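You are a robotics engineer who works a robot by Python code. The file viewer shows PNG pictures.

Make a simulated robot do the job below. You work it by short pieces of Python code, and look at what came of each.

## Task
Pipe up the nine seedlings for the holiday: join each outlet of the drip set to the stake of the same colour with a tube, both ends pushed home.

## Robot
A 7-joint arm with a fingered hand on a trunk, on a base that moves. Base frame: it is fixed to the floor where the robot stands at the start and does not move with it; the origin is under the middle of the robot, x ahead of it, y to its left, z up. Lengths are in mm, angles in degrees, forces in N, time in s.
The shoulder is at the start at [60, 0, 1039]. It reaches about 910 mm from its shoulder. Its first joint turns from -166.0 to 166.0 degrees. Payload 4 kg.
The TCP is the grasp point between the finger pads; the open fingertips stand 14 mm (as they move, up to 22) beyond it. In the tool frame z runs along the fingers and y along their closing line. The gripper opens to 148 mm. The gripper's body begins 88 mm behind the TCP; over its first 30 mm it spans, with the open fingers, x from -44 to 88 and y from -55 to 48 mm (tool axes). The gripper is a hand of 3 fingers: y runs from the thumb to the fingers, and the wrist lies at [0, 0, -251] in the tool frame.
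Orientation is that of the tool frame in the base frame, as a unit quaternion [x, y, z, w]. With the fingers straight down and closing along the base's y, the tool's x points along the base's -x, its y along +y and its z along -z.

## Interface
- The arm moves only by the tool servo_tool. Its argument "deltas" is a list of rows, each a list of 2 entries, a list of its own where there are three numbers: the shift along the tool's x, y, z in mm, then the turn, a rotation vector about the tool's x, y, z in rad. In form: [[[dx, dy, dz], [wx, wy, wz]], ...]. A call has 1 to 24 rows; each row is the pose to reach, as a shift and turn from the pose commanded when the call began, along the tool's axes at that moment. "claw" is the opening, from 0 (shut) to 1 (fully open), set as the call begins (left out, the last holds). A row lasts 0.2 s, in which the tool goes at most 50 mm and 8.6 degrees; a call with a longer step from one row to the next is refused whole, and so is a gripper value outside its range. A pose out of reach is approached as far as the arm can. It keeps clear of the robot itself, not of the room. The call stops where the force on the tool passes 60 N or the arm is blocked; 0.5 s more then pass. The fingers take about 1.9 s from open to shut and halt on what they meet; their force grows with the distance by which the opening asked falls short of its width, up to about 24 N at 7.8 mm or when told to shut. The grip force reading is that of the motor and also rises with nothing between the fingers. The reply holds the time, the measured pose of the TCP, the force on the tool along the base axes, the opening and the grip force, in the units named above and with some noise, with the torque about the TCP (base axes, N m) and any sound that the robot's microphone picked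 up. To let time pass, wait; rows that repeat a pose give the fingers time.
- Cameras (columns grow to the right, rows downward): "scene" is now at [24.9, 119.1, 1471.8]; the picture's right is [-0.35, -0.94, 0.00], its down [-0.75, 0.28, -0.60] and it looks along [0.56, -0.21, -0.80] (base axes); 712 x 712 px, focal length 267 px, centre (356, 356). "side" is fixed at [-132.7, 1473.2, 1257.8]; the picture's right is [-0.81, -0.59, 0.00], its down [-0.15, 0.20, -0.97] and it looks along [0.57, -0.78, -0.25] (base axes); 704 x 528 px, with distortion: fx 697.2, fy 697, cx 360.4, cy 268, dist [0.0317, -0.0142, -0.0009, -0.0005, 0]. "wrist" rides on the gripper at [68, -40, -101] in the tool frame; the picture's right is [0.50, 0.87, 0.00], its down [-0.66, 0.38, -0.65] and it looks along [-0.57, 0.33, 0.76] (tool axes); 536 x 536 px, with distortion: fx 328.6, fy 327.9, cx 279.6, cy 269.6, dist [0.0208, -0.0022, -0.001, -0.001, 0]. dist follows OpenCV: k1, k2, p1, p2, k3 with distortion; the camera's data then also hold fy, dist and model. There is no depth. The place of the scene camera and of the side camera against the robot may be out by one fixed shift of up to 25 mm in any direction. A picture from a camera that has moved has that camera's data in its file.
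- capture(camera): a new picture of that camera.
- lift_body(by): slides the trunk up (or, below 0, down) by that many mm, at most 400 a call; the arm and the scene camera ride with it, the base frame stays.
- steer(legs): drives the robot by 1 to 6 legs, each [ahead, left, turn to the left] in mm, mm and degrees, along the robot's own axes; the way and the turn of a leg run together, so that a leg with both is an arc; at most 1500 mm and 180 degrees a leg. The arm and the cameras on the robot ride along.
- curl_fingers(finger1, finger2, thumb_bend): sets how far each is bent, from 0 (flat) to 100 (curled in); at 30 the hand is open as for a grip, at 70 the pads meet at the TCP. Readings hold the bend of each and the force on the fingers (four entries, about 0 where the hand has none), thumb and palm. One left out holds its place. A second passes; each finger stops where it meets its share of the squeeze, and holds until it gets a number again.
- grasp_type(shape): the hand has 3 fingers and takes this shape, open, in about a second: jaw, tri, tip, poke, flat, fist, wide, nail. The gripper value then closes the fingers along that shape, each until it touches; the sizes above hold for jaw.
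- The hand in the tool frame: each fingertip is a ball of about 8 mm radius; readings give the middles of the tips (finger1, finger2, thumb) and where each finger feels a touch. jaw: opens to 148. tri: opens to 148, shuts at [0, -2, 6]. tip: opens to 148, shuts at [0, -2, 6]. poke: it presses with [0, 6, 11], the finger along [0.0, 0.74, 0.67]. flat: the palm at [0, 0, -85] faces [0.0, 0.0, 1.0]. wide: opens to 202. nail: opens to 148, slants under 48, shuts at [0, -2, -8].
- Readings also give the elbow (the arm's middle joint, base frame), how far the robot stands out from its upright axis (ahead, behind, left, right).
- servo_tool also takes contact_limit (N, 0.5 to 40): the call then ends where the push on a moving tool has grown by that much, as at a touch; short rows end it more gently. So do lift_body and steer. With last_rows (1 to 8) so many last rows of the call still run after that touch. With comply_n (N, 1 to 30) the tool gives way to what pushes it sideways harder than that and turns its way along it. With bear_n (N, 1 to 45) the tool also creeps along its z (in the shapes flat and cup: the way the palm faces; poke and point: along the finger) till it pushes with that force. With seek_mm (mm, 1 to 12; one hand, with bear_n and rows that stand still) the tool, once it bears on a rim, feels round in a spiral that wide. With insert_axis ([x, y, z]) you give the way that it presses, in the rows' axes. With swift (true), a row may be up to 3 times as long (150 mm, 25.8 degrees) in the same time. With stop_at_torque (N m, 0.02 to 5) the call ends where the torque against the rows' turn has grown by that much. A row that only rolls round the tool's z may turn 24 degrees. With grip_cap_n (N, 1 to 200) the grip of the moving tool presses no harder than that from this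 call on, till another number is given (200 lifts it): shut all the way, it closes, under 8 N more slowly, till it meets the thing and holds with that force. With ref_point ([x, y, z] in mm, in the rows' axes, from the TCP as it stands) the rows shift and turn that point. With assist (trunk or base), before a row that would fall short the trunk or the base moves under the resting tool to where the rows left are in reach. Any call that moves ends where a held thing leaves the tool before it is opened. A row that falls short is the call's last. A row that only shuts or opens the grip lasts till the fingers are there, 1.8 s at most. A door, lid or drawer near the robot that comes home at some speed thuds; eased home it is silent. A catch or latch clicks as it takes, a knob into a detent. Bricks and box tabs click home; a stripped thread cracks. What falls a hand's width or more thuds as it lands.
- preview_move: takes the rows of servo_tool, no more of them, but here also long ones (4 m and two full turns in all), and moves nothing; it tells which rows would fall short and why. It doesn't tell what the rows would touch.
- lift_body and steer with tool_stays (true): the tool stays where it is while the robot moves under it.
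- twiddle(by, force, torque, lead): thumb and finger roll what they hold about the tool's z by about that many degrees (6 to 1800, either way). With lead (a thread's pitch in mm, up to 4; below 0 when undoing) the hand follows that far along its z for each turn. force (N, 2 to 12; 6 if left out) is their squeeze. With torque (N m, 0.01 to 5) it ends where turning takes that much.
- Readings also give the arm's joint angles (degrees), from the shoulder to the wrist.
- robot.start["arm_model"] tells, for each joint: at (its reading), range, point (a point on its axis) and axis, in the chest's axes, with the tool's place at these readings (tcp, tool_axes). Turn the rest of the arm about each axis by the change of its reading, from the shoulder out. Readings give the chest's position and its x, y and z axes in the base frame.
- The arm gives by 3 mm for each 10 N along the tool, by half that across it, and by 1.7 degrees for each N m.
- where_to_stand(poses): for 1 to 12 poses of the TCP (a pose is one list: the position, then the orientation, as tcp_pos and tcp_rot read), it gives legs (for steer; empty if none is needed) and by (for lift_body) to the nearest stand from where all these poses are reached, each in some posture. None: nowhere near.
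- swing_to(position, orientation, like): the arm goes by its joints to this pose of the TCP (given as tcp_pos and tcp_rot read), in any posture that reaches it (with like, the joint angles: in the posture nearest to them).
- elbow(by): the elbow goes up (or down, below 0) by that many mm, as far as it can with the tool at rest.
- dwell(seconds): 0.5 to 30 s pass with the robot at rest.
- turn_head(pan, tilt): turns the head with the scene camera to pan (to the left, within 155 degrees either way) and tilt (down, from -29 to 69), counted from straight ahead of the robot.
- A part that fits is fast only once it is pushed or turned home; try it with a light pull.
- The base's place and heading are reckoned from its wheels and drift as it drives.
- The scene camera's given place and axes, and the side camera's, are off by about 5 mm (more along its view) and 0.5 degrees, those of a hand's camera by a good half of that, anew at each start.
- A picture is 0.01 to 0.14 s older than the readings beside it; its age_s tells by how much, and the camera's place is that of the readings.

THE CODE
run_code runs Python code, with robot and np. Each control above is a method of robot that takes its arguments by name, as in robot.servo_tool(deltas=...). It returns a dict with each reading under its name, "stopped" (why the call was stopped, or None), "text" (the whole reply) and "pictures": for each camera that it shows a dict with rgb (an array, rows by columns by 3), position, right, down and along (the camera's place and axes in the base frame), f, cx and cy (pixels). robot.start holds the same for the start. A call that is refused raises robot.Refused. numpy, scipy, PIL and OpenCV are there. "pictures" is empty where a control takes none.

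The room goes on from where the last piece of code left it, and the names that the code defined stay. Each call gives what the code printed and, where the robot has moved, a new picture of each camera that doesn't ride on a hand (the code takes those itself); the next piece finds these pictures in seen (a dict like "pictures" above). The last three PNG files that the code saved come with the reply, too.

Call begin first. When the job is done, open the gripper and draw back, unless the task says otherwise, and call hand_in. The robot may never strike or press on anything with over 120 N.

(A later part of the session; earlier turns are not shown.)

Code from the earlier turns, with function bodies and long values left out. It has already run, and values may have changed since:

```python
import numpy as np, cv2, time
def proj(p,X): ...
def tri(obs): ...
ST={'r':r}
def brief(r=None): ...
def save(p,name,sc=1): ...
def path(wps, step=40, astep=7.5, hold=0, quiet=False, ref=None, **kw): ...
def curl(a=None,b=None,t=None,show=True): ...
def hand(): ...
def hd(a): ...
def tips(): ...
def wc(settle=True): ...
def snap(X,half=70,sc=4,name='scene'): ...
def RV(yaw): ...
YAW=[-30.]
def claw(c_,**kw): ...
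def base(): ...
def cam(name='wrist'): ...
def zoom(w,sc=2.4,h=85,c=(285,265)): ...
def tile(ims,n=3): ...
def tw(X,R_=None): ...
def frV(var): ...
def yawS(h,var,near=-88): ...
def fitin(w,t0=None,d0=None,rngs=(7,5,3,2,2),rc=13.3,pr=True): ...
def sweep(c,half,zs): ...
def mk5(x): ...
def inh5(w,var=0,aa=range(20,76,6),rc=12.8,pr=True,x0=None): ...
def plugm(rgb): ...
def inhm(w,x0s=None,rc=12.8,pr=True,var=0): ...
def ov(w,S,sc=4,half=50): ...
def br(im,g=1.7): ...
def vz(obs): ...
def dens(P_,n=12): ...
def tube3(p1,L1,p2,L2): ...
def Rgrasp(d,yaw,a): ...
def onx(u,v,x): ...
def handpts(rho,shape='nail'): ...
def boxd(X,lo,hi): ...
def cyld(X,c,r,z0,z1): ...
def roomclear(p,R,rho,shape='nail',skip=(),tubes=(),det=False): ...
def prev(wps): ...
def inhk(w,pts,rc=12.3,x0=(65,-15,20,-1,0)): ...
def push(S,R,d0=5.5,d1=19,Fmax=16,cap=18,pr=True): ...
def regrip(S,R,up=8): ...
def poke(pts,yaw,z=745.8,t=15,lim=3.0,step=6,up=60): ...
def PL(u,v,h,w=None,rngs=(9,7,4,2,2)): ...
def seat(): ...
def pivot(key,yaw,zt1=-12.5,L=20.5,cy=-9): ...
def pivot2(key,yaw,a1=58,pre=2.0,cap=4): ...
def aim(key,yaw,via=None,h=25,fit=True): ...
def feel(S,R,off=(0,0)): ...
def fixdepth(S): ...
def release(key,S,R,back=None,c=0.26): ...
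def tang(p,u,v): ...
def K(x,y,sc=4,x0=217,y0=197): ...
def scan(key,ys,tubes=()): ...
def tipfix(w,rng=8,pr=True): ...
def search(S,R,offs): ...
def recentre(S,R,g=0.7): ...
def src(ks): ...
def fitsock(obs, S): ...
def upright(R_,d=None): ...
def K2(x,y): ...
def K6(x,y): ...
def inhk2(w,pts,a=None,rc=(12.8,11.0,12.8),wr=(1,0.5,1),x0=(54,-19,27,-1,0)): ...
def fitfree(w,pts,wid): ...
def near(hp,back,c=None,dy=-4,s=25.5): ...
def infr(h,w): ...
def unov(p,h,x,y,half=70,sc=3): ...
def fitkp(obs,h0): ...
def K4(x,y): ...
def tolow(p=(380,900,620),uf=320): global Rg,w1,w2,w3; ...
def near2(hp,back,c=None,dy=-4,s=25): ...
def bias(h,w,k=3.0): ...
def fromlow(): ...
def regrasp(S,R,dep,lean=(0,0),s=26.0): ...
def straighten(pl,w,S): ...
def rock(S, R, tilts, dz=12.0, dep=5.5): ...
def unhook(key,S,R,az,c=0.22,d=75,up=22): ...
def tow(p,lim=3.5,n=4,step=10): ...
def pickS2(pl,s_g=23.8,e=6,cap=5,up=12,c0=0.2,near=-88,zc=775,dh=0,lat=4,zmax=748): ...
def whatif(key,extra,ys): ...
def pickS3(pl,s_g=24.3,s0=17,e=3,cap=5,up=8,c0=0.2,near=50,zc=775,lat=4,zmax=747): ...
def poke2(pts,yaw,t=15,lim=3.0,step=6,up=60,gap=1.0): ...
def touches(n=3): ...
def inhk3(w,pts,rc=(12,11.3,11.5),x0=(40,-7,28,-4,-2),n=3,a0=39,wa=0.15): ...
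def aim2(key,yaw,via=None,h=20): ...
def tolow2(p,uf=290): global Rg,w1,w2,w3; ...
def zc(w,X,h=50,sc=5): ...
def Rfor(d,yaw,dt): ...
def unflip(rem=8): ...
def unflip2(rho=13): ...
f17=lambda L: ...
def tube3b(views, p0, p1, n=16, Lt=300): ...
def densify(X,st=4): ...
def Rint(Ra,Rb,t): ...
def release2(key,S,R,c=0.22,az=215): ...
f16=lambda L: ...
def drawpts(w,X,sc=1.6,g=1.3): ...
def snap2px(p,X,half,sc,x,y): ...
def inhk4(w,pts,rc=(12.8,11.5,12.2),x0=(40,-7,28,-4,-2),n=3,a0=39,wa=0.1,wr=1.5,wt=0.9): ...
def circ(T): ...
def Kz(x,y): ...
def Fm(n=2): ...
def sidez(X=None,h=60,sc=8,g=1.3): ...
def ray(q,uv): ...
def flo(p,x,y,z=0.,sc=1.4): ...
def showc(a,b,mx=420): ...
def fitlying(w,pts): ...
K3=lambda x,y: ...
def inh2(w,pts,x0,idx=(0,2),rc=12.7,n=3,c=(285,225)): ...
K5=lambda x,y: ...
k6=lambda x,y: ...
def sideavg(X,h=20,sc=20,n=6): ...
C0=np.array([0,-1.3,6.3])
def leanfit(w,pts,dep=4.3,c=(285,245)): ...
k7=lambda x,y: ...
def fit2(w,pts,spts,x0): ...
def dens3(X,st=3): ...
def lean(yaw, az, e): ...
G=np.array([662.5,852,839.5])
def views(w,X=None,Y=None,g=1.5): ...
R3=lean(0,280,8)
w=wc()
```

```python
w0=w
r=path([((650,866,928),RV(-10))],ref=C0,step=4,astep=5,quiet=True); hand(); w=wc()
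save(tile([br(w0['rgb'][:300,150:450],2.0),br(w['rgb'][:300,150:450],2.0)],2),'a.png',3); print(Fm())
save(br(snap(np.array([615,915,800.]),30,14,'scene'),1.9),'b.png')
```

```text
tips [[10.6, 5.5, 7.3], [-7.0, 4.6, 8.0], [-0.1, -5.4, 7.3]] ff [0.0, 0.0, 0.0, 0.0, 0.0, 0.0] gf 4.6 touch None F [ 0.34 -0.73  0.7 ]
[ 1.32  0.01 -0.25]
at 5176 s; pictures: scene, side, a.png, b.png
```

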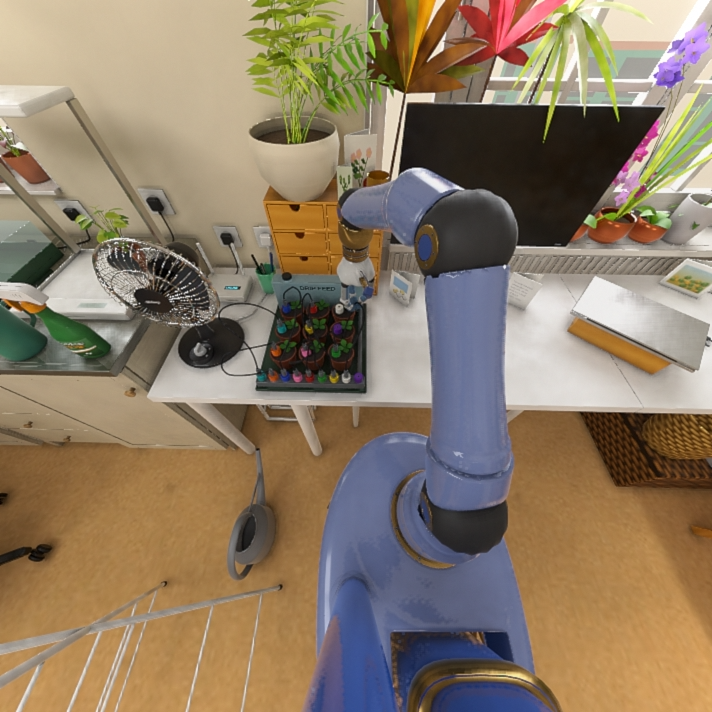

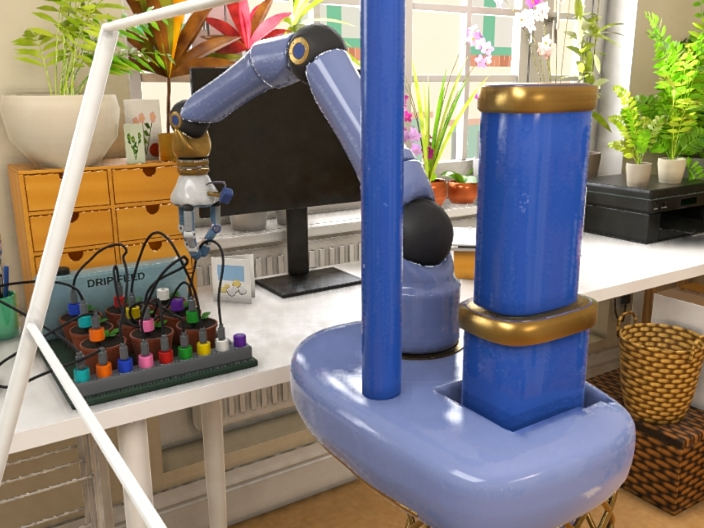

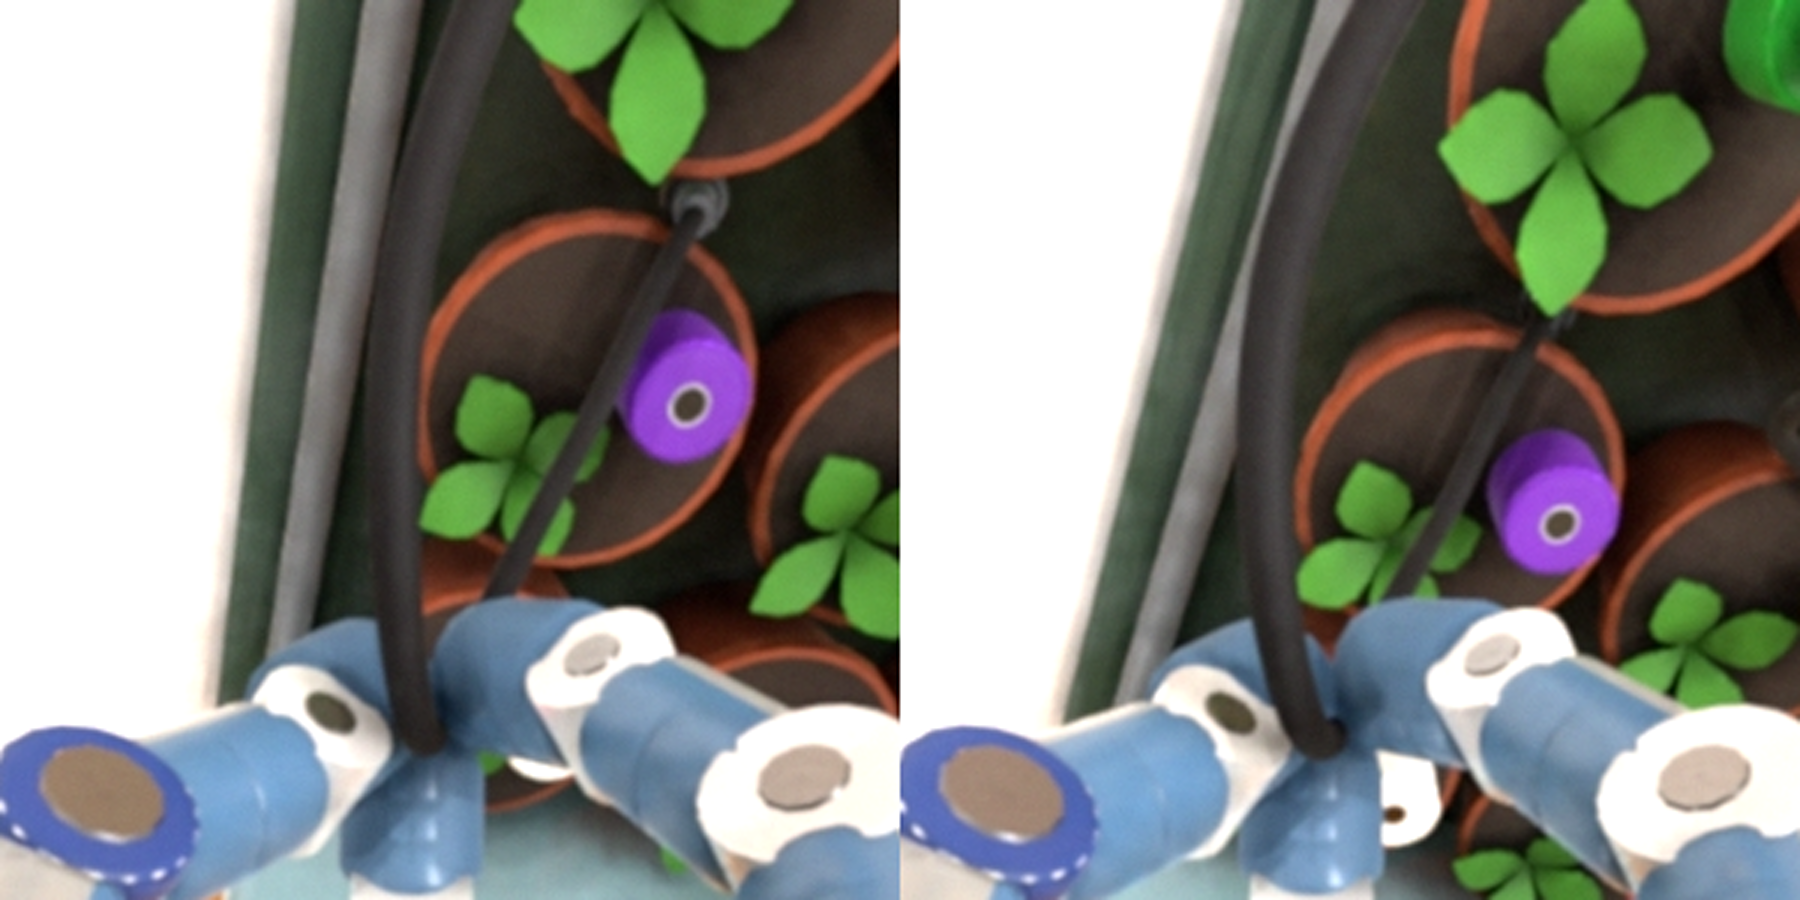

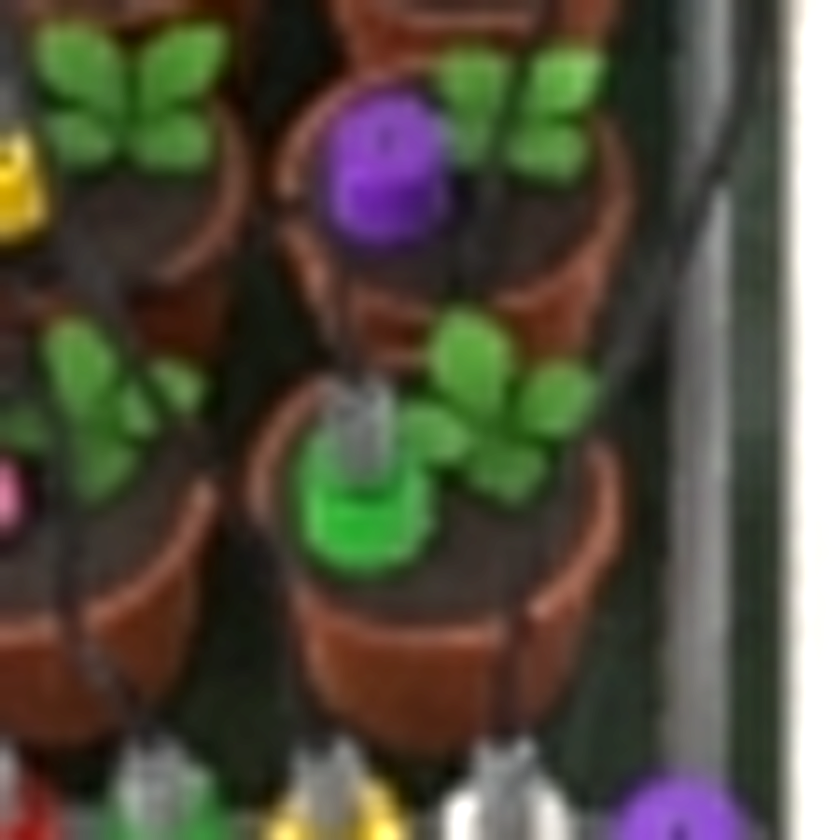

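```python
r=path([((632,835,915),RV(-20)),((622,800,908),RV(-35))],ref=C0,step=4,astep=5,contact_limit=2.5,quiet=True); hand(); w=wc()
save(tile([br(w['rgb'],1.8),cv2.resize(br(snap(np.array([615,870,800.]),40,14,'scene'),1.9),(536,536))],2),'a.png',1.6); print(Fm())
```

```text
t 5179.8 pos [626.69 816.15 915.42] F [ 0.01  0.45 -1.5 ] w 0.1 gf 5.3 q [-6, 28, 8, 95, -4, 57, -43] stop stopped in row 18: the force on the tool changed by as much as was asked; the commanded pose now lies on the row's line, as far along as the tool got 
  tips [[10.6, 5.5, 7.3], [-7.0, 4.6, 8.0], [-0.1, -5.4, 7.3]] ff [0.0, 0.1, 0.0, 0.0, 0.0, 0.0] gf 5.3 touch None F [ 0.01  0.45 -1.5 ]
[-0.44  1.78 -2.45]
at 5181 s; pictures: scene, side, a.png
```

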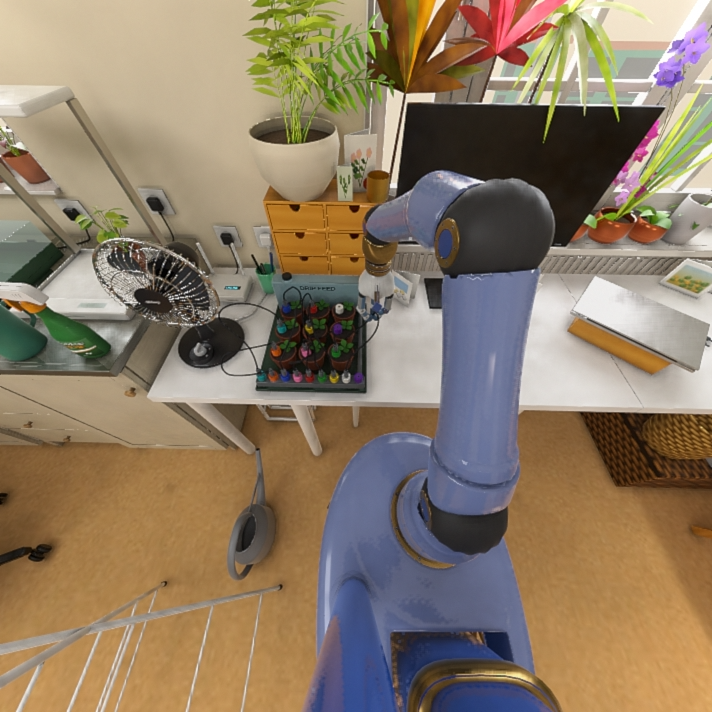

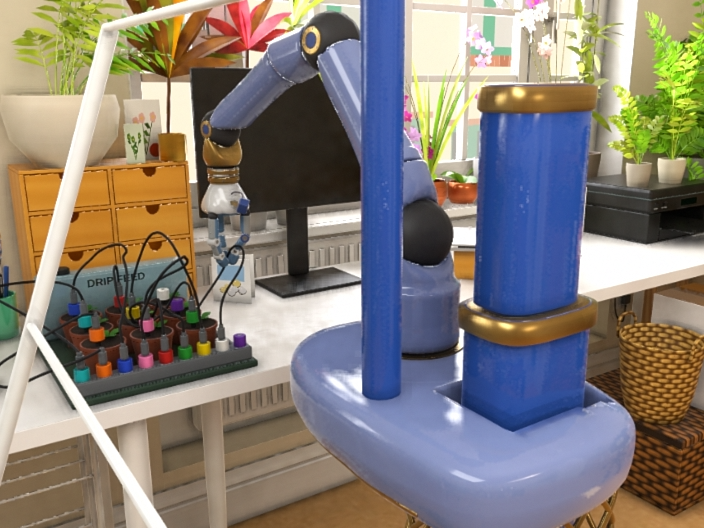

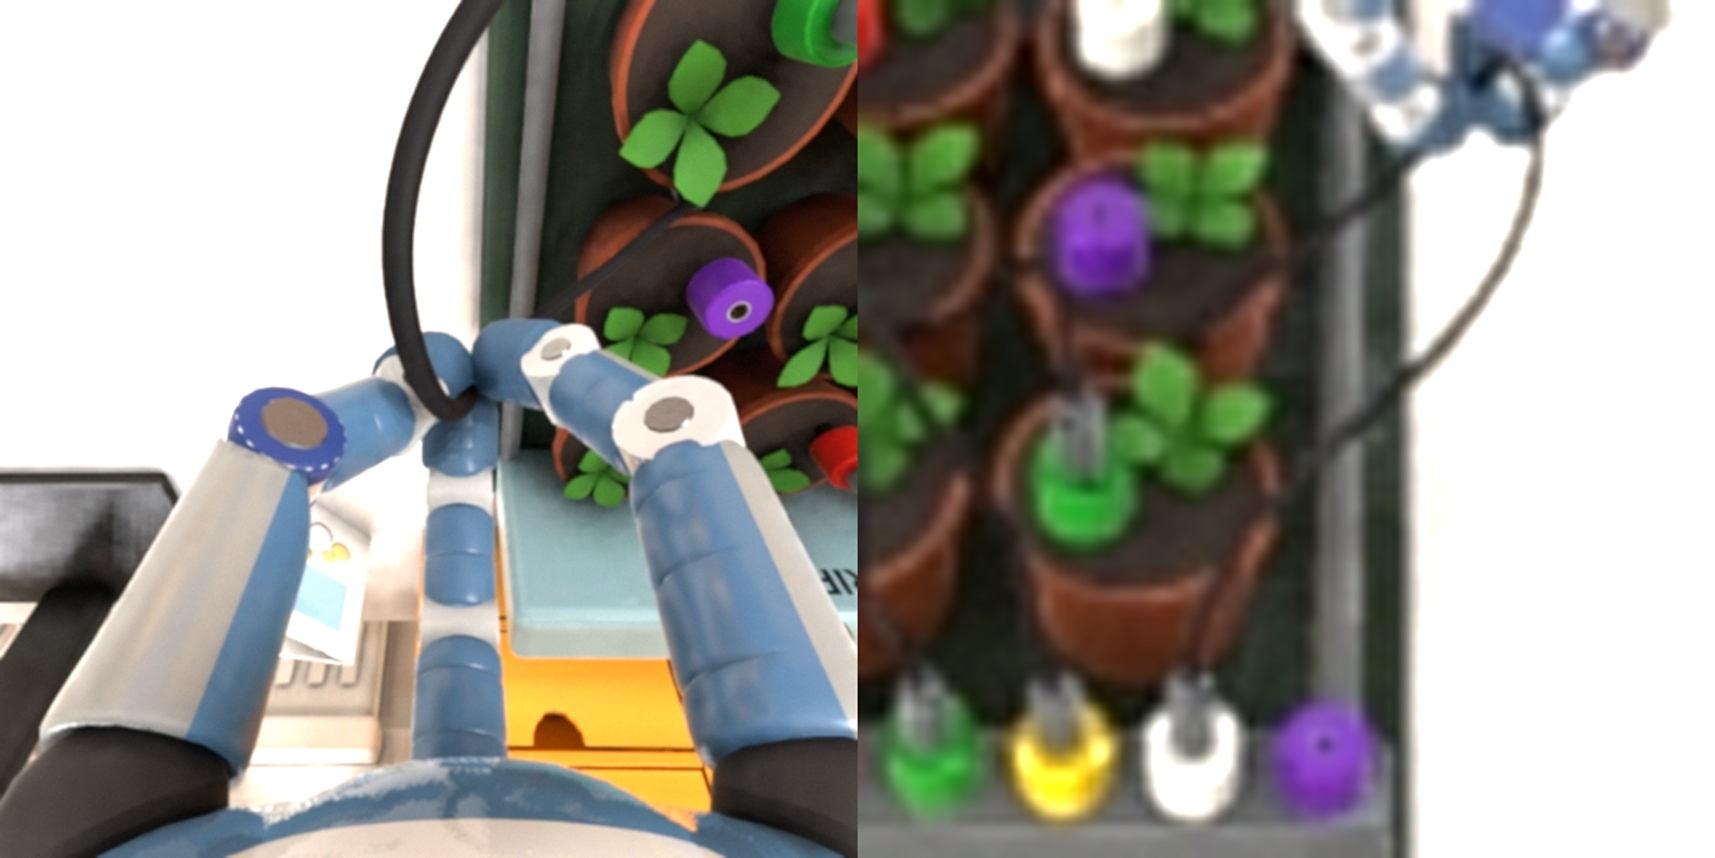

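```python
r=path([((622,835,895),RV(-35)),((618,812,862),RV(-42)),((616,795,820),RV(-48)),((615,790,782),RV(-50))],ref=C0,step=6,astep=5,contact_limit=4,quiet=True); hand(); print(Fm())
r=path([((615,745,778),RV(-60))],ref=C0,step=3,astep=5,contact_limit=2.5,quiet=True); hand(); w=wc()
save(tile([br(w['rgb'],1.6),cv2.resize(br(snap(np.array([615,850,790.]),40,14,'scene'),1.9),(536,536)),cv2.resize(sidez(np.array([615,830,800.]),50,8),(536,536))],3),'a.png',1.2); print(Fm())
```

```text
tips [[9.7, 5.1, 7.5], [-7.0, 4.6, 8.0], [-0.1, -5.4, 7.3]] ff [0.0, 0.1, 0.1, 0.0, 0.1, 0.1] gf 4.8 touch None F [-0.54 -0.25  0.  ]
[ 0.63 -0.65 -0.25]
  tips [[9.1, 5.5, 8.2], [-7.0, 4.6, 8.0], [-0.1, -5.4, 7.3]] ff [0.1, 0.0, 0.1, 0.0, 0.1, 0.0] gf 5.1 touch None F [ 0.25 -0.77 -0.1 ]
[-0.22  0.23  0.1 ]
at 5195 s; pictures: scene, side, a.png
```

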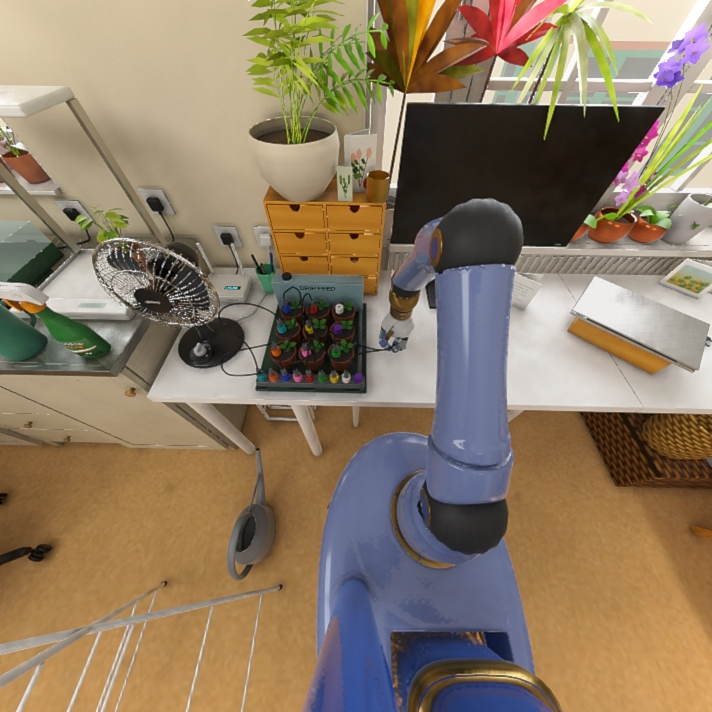

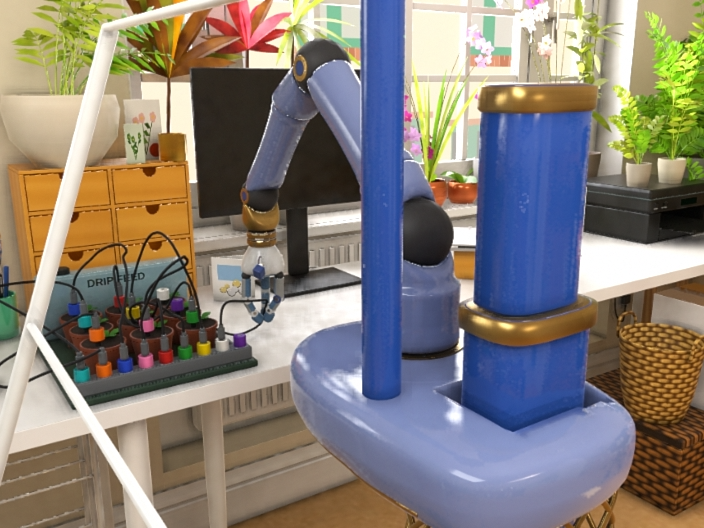

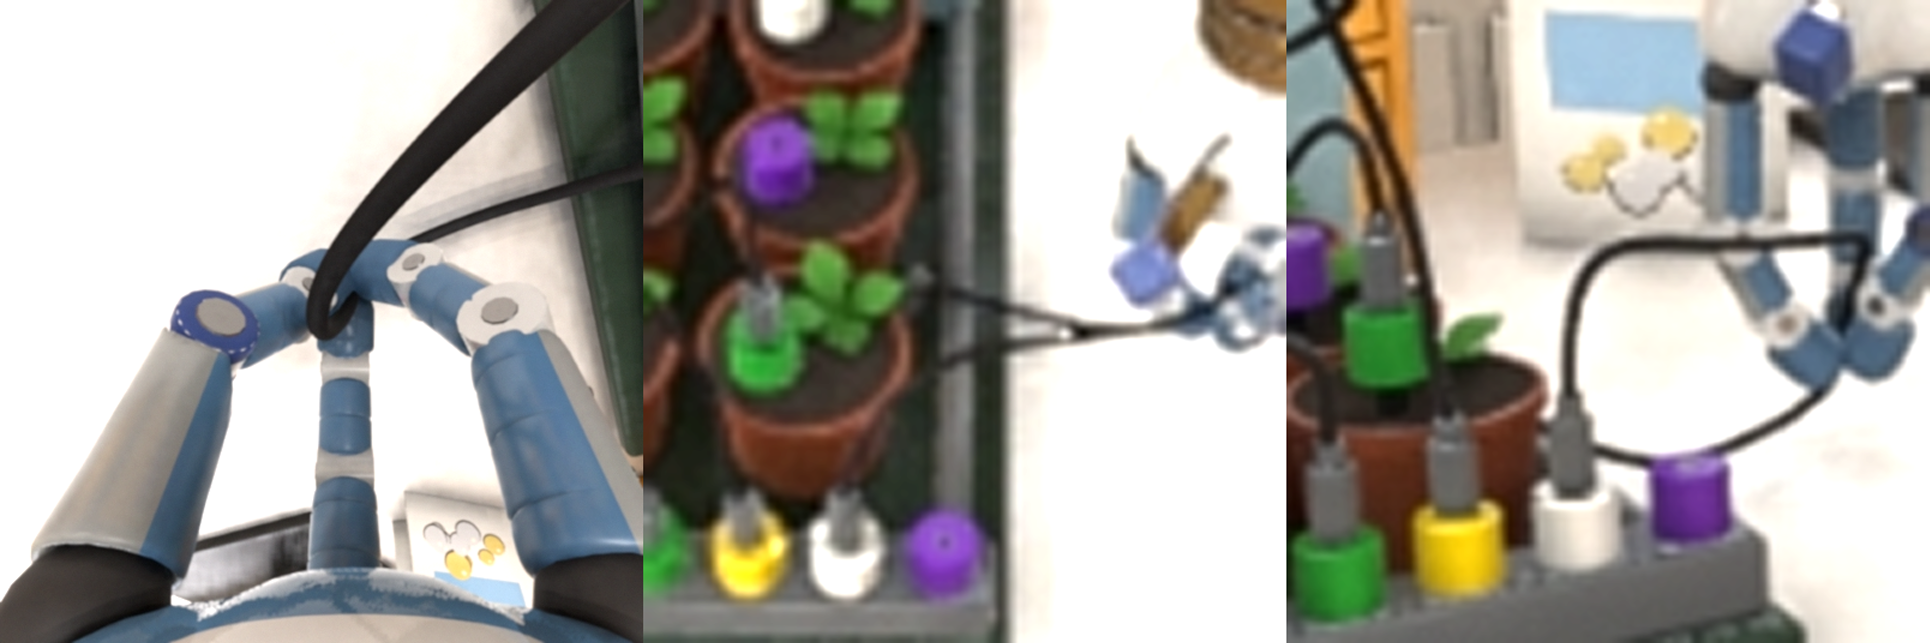

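```python
r=path([((615,745,840),RV(-65)),((605,740,905),RV(-75))],ref=C0,step=6,astep=5,contact_limit=2.5,quiet=True); hand(); w=wc()
def views2(w,X,g=1.5):
    return tile([br(w['rgb'],g),cv2.resize(br(snap(np.array(X,float),55,10,'scene'),1.6),(536,536)),cv2.resize(sidez(np.array(X,float),75,8),(536,536))],3)
save(views2(w,(605,780,850)),'a.png',1.2); print(Fm())
```

```text
tips [[9.2, 4.9, 7.3], [-7.0, 4.6, 8.0], [-0.1, -5.4, 7.3]] ff [0.1, 0.0, 0.0, 0.1, 0.0, 0.1] gf 4.9 touch None F [-0.23 -0.22 -0.5 ]
[-0.37  1.04 -0.35]
at 5202 s; pictures: scene, side, a.png
```

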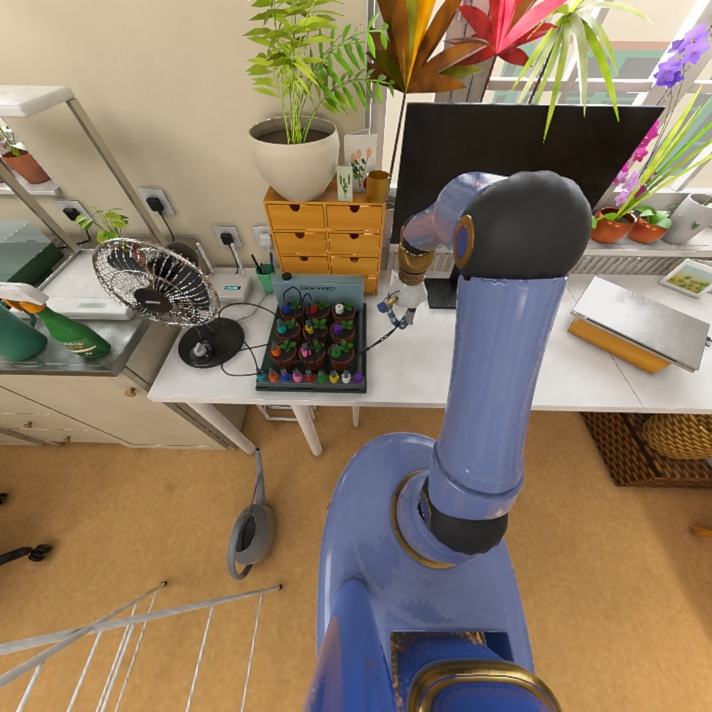

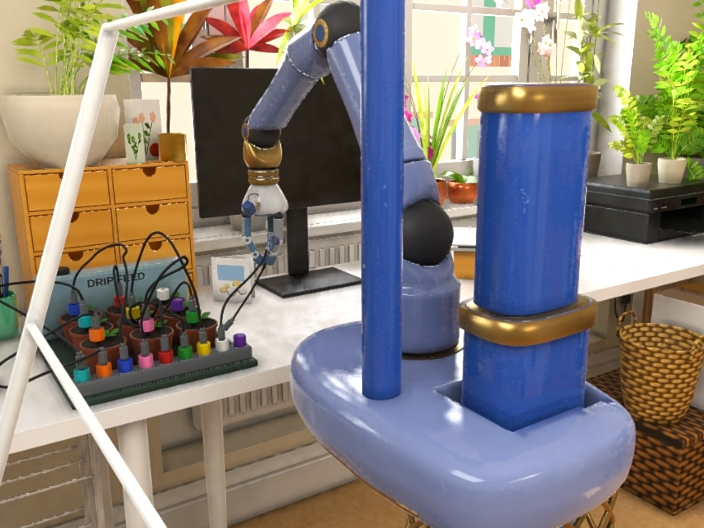

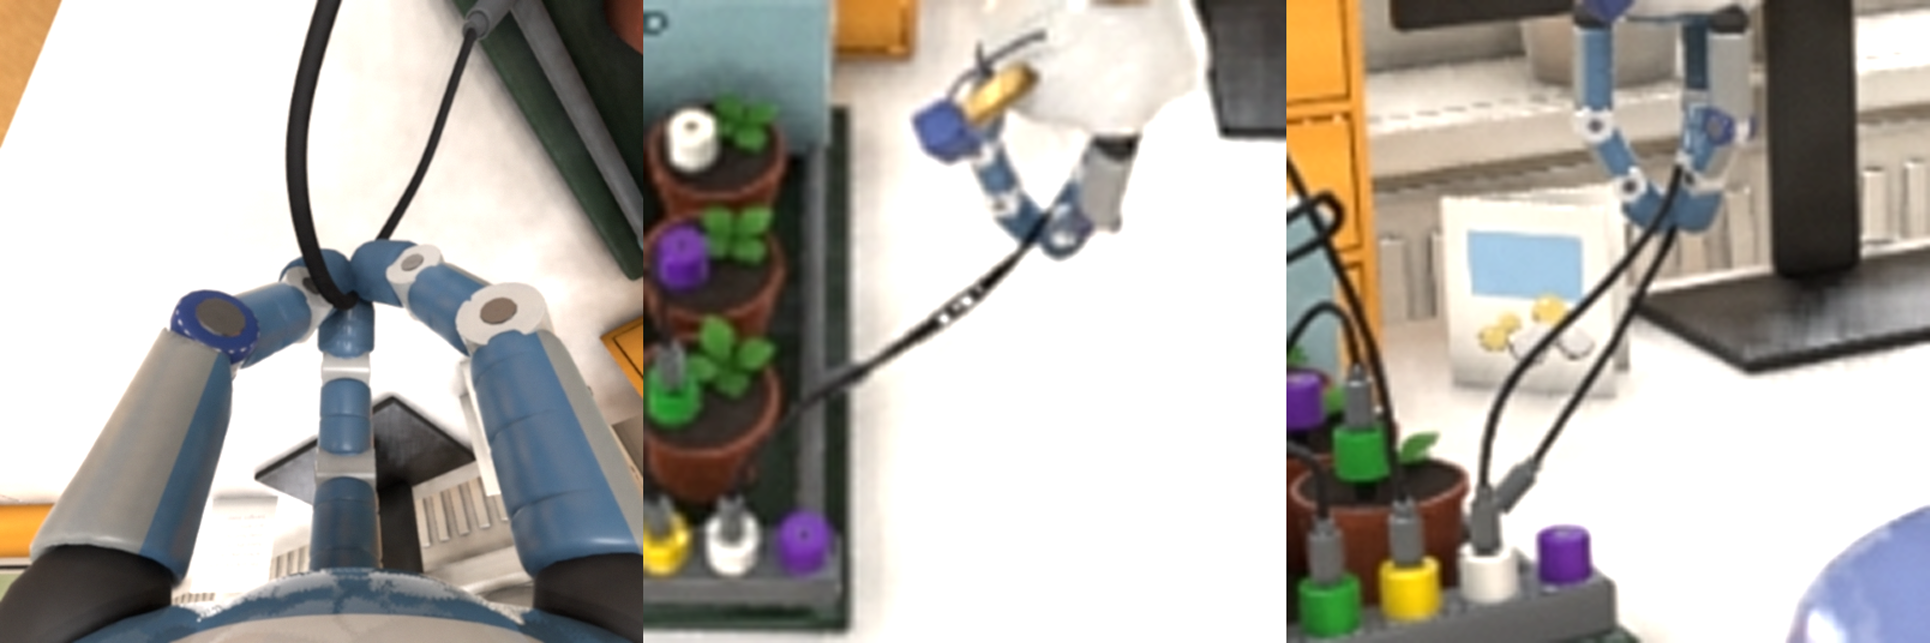

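```python
OW=np.array([499,884,835.]); dirw=hd(-58)
Rs=lean(-88,122,35); YAW[0]=-88
P_=lambda L,z: np.r_[(OW+L*dirw)[:2],z]
r=path([(P_(200,900),lean(-85,122,15)),(P_(205,895),Rs)],ref=C0,step=6,astep=4,contact_limit=2.5,quiet=True); brief(); print(Fm())
claw(0.032,grip_cap_n=200); hand(); print(circ(tips()))
r=path([(P_(245,890),Rs)],ref=C0,step=3,contact_limit=2.5,quiet=True); hand(); w=wc(); print(Fm())
save(views2(w,(605,740,850)),'a.png',1.2)
```

```text
t 5204.3 pos [606.75 714.1  902.32] F [-0.52  0.42  0.4 ] w 0.1 gf 4.6 q [-38, 23, -24, 118, -42, 40, 49] stop None 
[-0.66  0.36 -0.25]
  tips [[8.1, 2.9, 3.8], [-9.2, 3.1, 4.9], [-0.2, -8.0, 4.0]] ff [0.0, 0.0, 0.1, 0.0, 0.0, 0.0] gf 7.7 touch None F [-0.22  0.23 -0.9 ]
(array([-0.57,  0.9 ,  4.23]), 8.903007889717449)
t 5210.7 pos [619.71 693.99 897.02] F [-1.25  1.74  0.  ] w 5.2 gf 5.5 q [-35, 24, -24, 117, -42, 37, 46] stop stopped in row 10: the force on the tool changed by as much as was asked; the commanded pose now lies on the row's line, as far along as the tool got 
  tips [[9.5, 1.9, 5.2], [-8.1, 3.2, 3.8], [0.1, -8.6, 5.0]] ff [0.0, 0.0, 0.0, 0.0, 0.0, 0.0] gf 5.5 touch None F [-1.25  1.74  0.  ]
[-1.07  1.71  0.35]
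at 5214 s; pictures: scene, side, a.png
```

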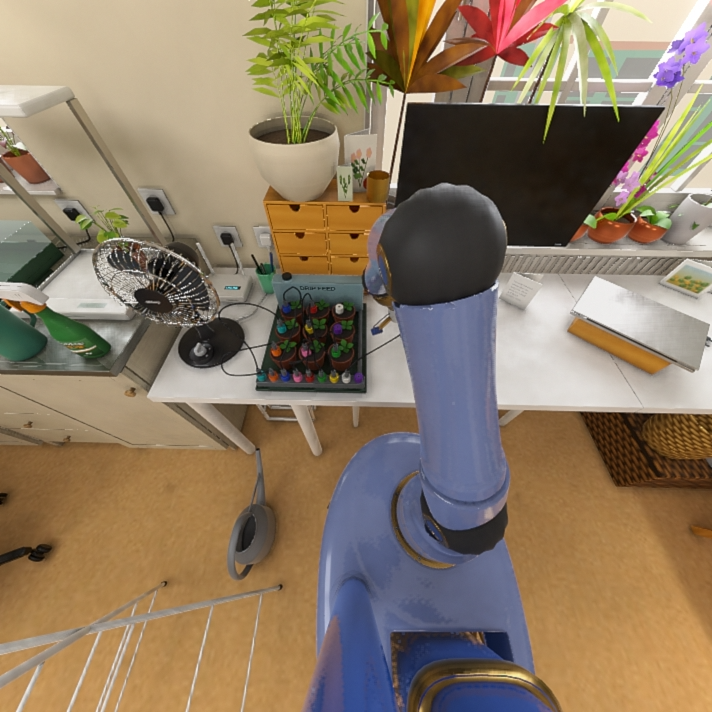

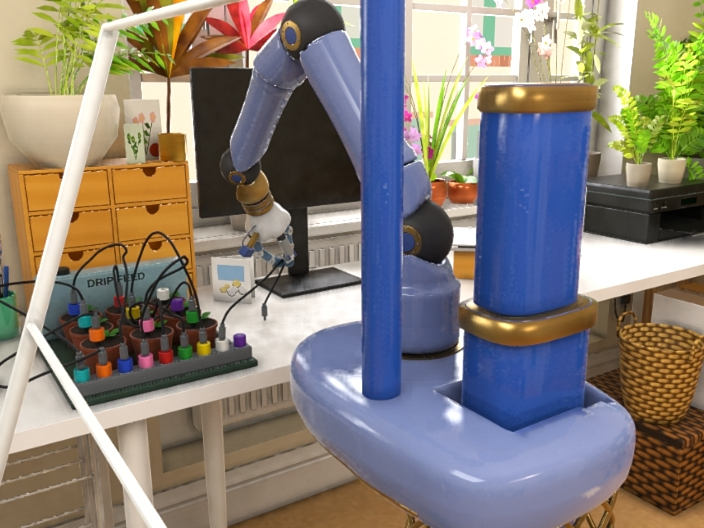

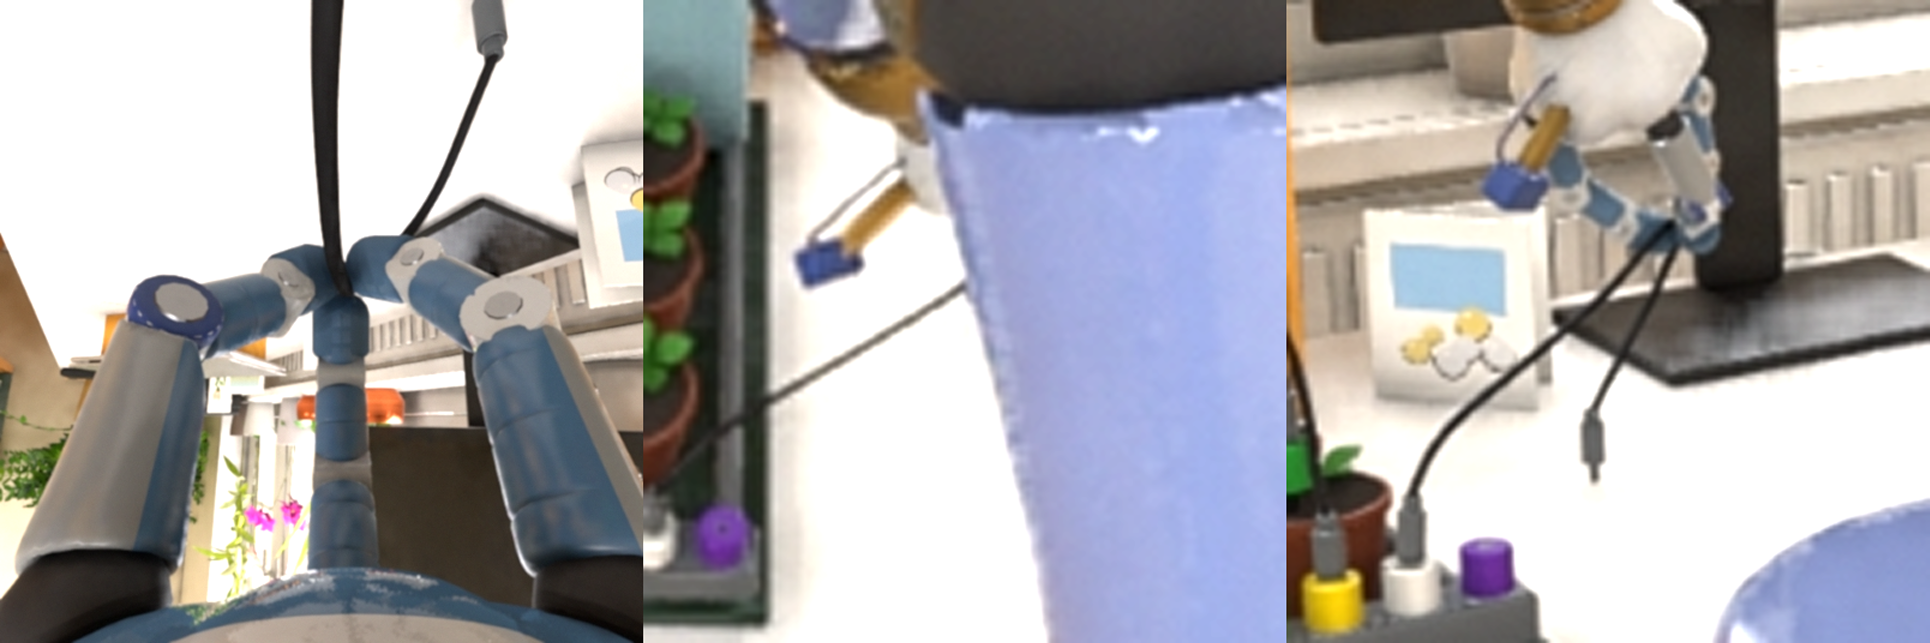

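```python
r=path([(P_(212,892),Rs)],ref=C0,step=4,quiet=True)
print(ST['r']['bend']); curl(a=69.3,b=66.5,t=69.3); w0=wc(); hand(); print(ST['r']['bend'])
r=path([(P_(250,880),Rs)],ref=C0,step=3,contact_limit=2.5,quiet=True); hand(); w=wc(); print(Fm())
save(tile([br(zoom(w0,3,90,(285,225)),1.5),br(zoom(w,3,90,(285,225)),1.5),cv2.resize(sidez(np.array([605,740,850.]),75,8),(540,540))],3),'a.png')
```

```text
[68.0, 69.0, 69.0]
  tips [[8.6, 5.3, 5.8], [-12.7, 7.1, 6.0], [0.5, -10.2, 5.7]] ff [0.0, 0.1, 0.0, 0.0, 0.0, 0.0] gf 0.1 touch None F [ 0.46  0.43 -0.2 ]
  tips [[8.6, 5.3, 5.8], [-12.7, 7.1, 6.0], [0.5, -10.2, 5.7]] ff [0.1, 0.0, 0.1, 0.1, 0.0, 0.0] gf 0.1 touch None F [-0.46  1.   -0.6 ]
[69.0, 66.0, 69.0]
t 5220.2 pos [628.62 677.62 888.32] F [-1.8   1.26  0.9 ] w 3.6 gf 0.0 q [-33, 26, -25, 117, -42, 34, 45] stop stopped in row 14: the force on the tool changed by as much as was asked; the commanded pose now lies on the row's line, as far along as the tool got 
  tips [[10.9, 3.8, 7.3], [-12.7, 7.1, 6.0], [0.5, -10.2, 5.7]] ff [0.1, 0.0, 0.0, 0.1, 0.1, 0.1] gf 0.0 touch None F [-1.8   1.26  0.9 ]
[-1.03  2.11 -0.5 ]
at 5223 s; pictures: scene, side, a.png
```

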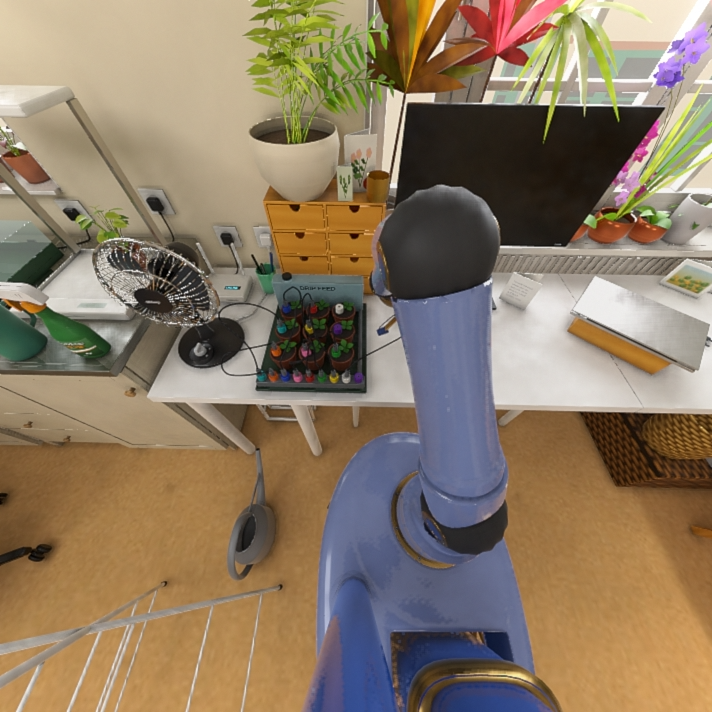

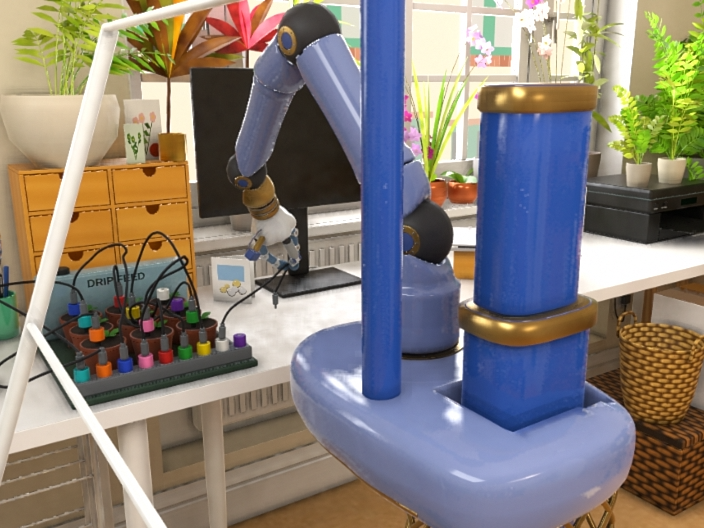

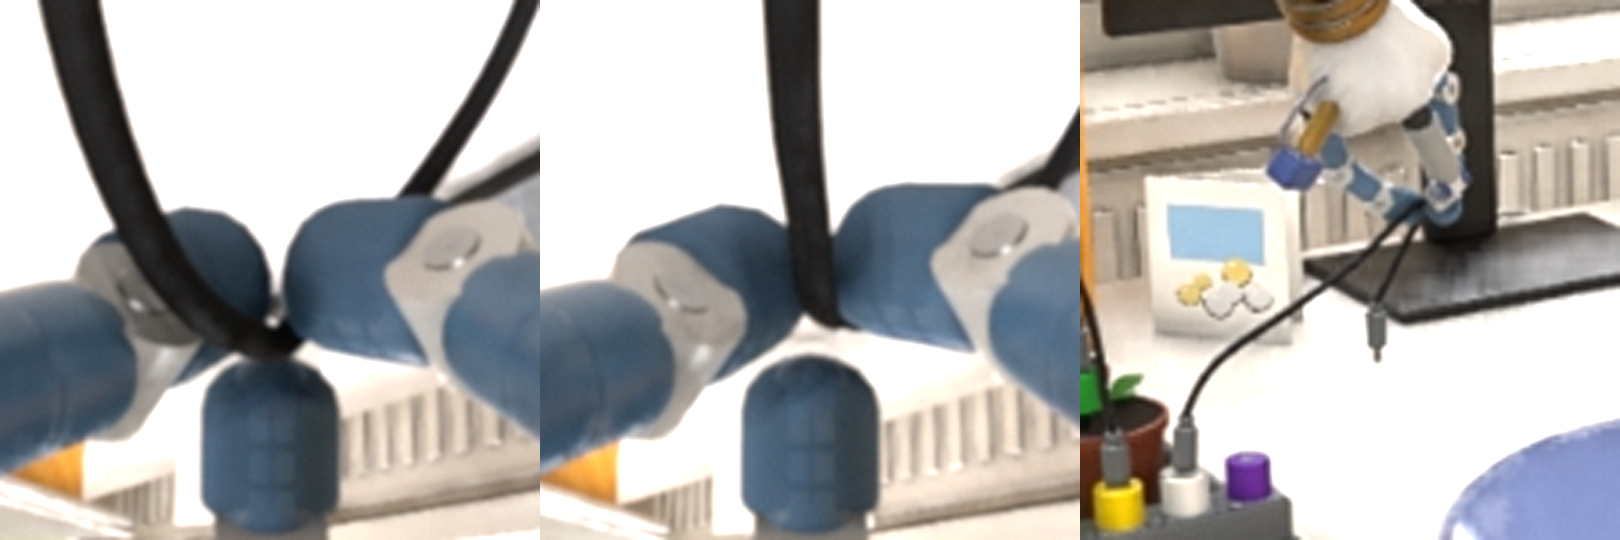

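```python
log=[]
for L,z in [(252,866),(262,855),(272,848),(282,842)]:
    r=path([(P_(L,z),Rs)],ref=C0,step=2,quiet=True); F=Fm(1); log.append((L,round(float(np.linalg.norm(F)),1)))
    if np.linalg.norm(F)>4: break
print(log); hand(); w=wc()
save(tile([br(w['rgb'],1.3),cv2.resize(sidez(np.array([620,700,830.]),75,8),(536,536))],2),'a.png',1.5)
```

```text
[(252, 3.2), (262, 3.2), (272, 1.5), (282, 0.5)]
  tips [[8.9, 5.2, 6.5], [-12.7, 7.1, 6.0], [0.5, -10.2, 5.7]] ff [0.0, 0.1, 0.0, 0.0, 0.0, 0.1] gf 0.1 touch None F [-0.04  0.31 -0.4 ]
at 5234 s; pictures: scene, side, a.png
```

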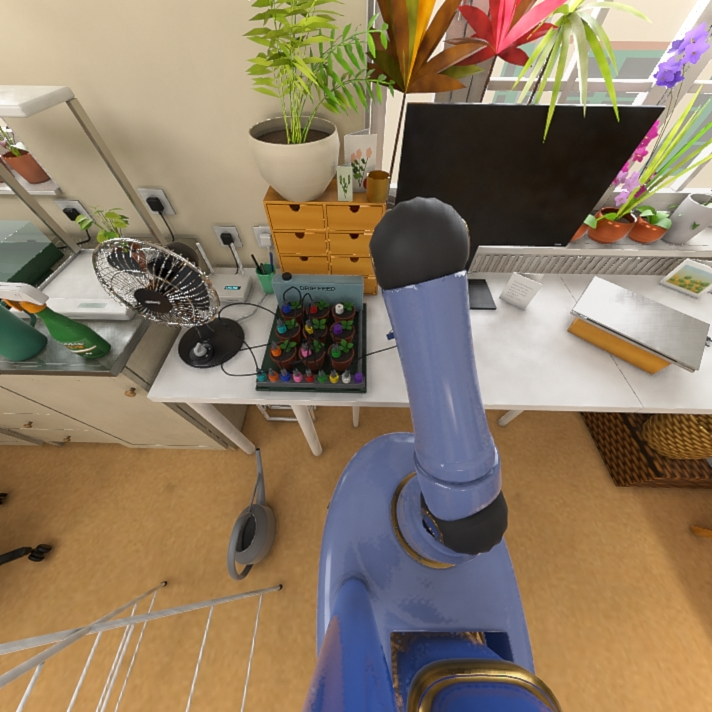

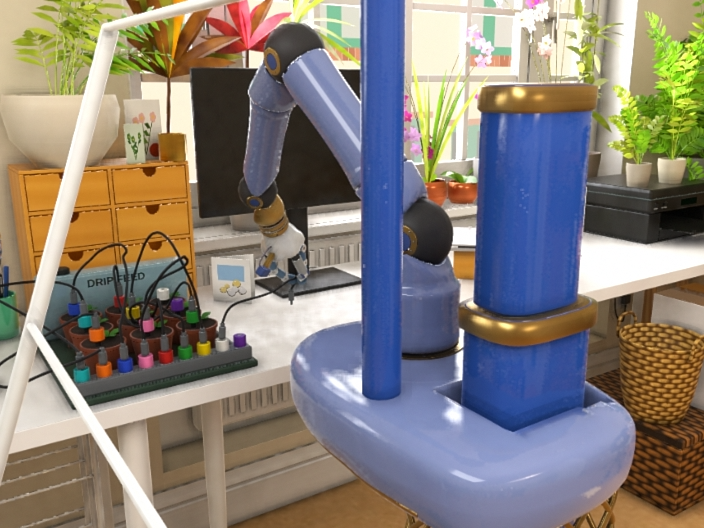

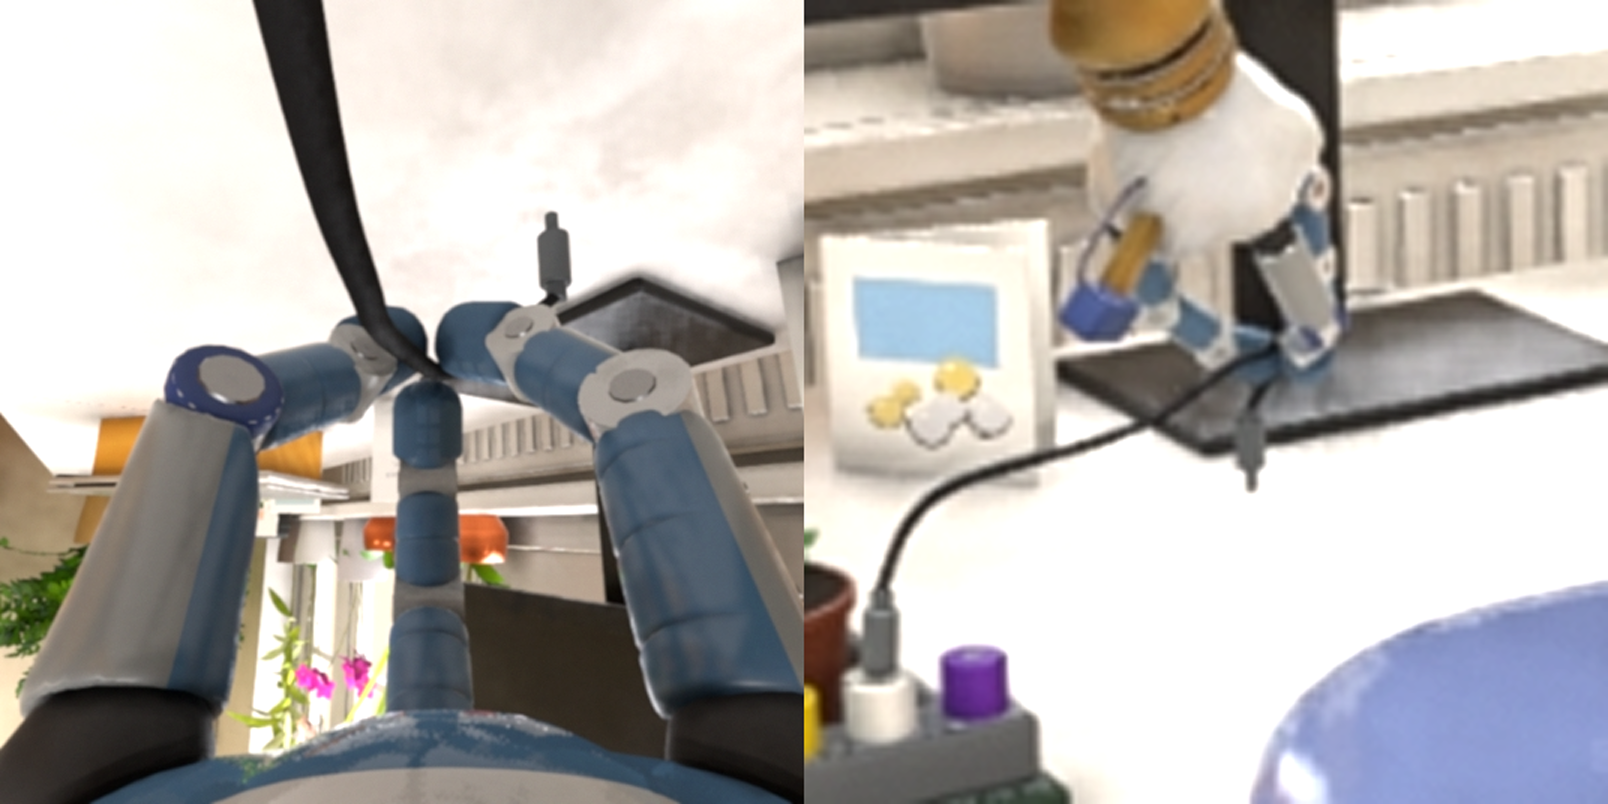

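```python
ps=cam('side')
def sidepx(X,h,n,pt):
    c_=proj(ps,np.array(X,float)); x0=int(np.clip(c_[0]-h,0,704-2*h)); y0=int(np.clip(c_[1]-h,0,528-2*h)); return (np.array(pt,float)+.5)*2*h/n-.5+[x0,y0]
p_,R_=w['tcp']
for a,b in (((555,297),(448,410)),((551,214),(448,490))):
    X,e=tri([(w,a[0]/1.5,a[1]/1.5),(ps,*sidepx((620,700,830),75,804,b))]); print(X,e,R_.T@(X-p_))
print(tw(C0)); brief(); print(base())
```

```text
[724.67 625.59 791.77] [1.9, 1.9] [10.87 54.73 80.14]
[723.82 627.19 755.49] [1.6, 1.6] [ 30.23  43.67 108.81]
[648.26 646.16 841.08]
t 5234.2 pos [647.55 649.36 846.62] F [0.42 0.75 0.1 ] w 2.4 gf 0.1 q [-29, 34, -26, 115, -44, 27, 46] stop None 
(array([100.28, 703.47]), 1.2628051674977634)
at 5234 s; pictures: none, as the robot has not moved
```

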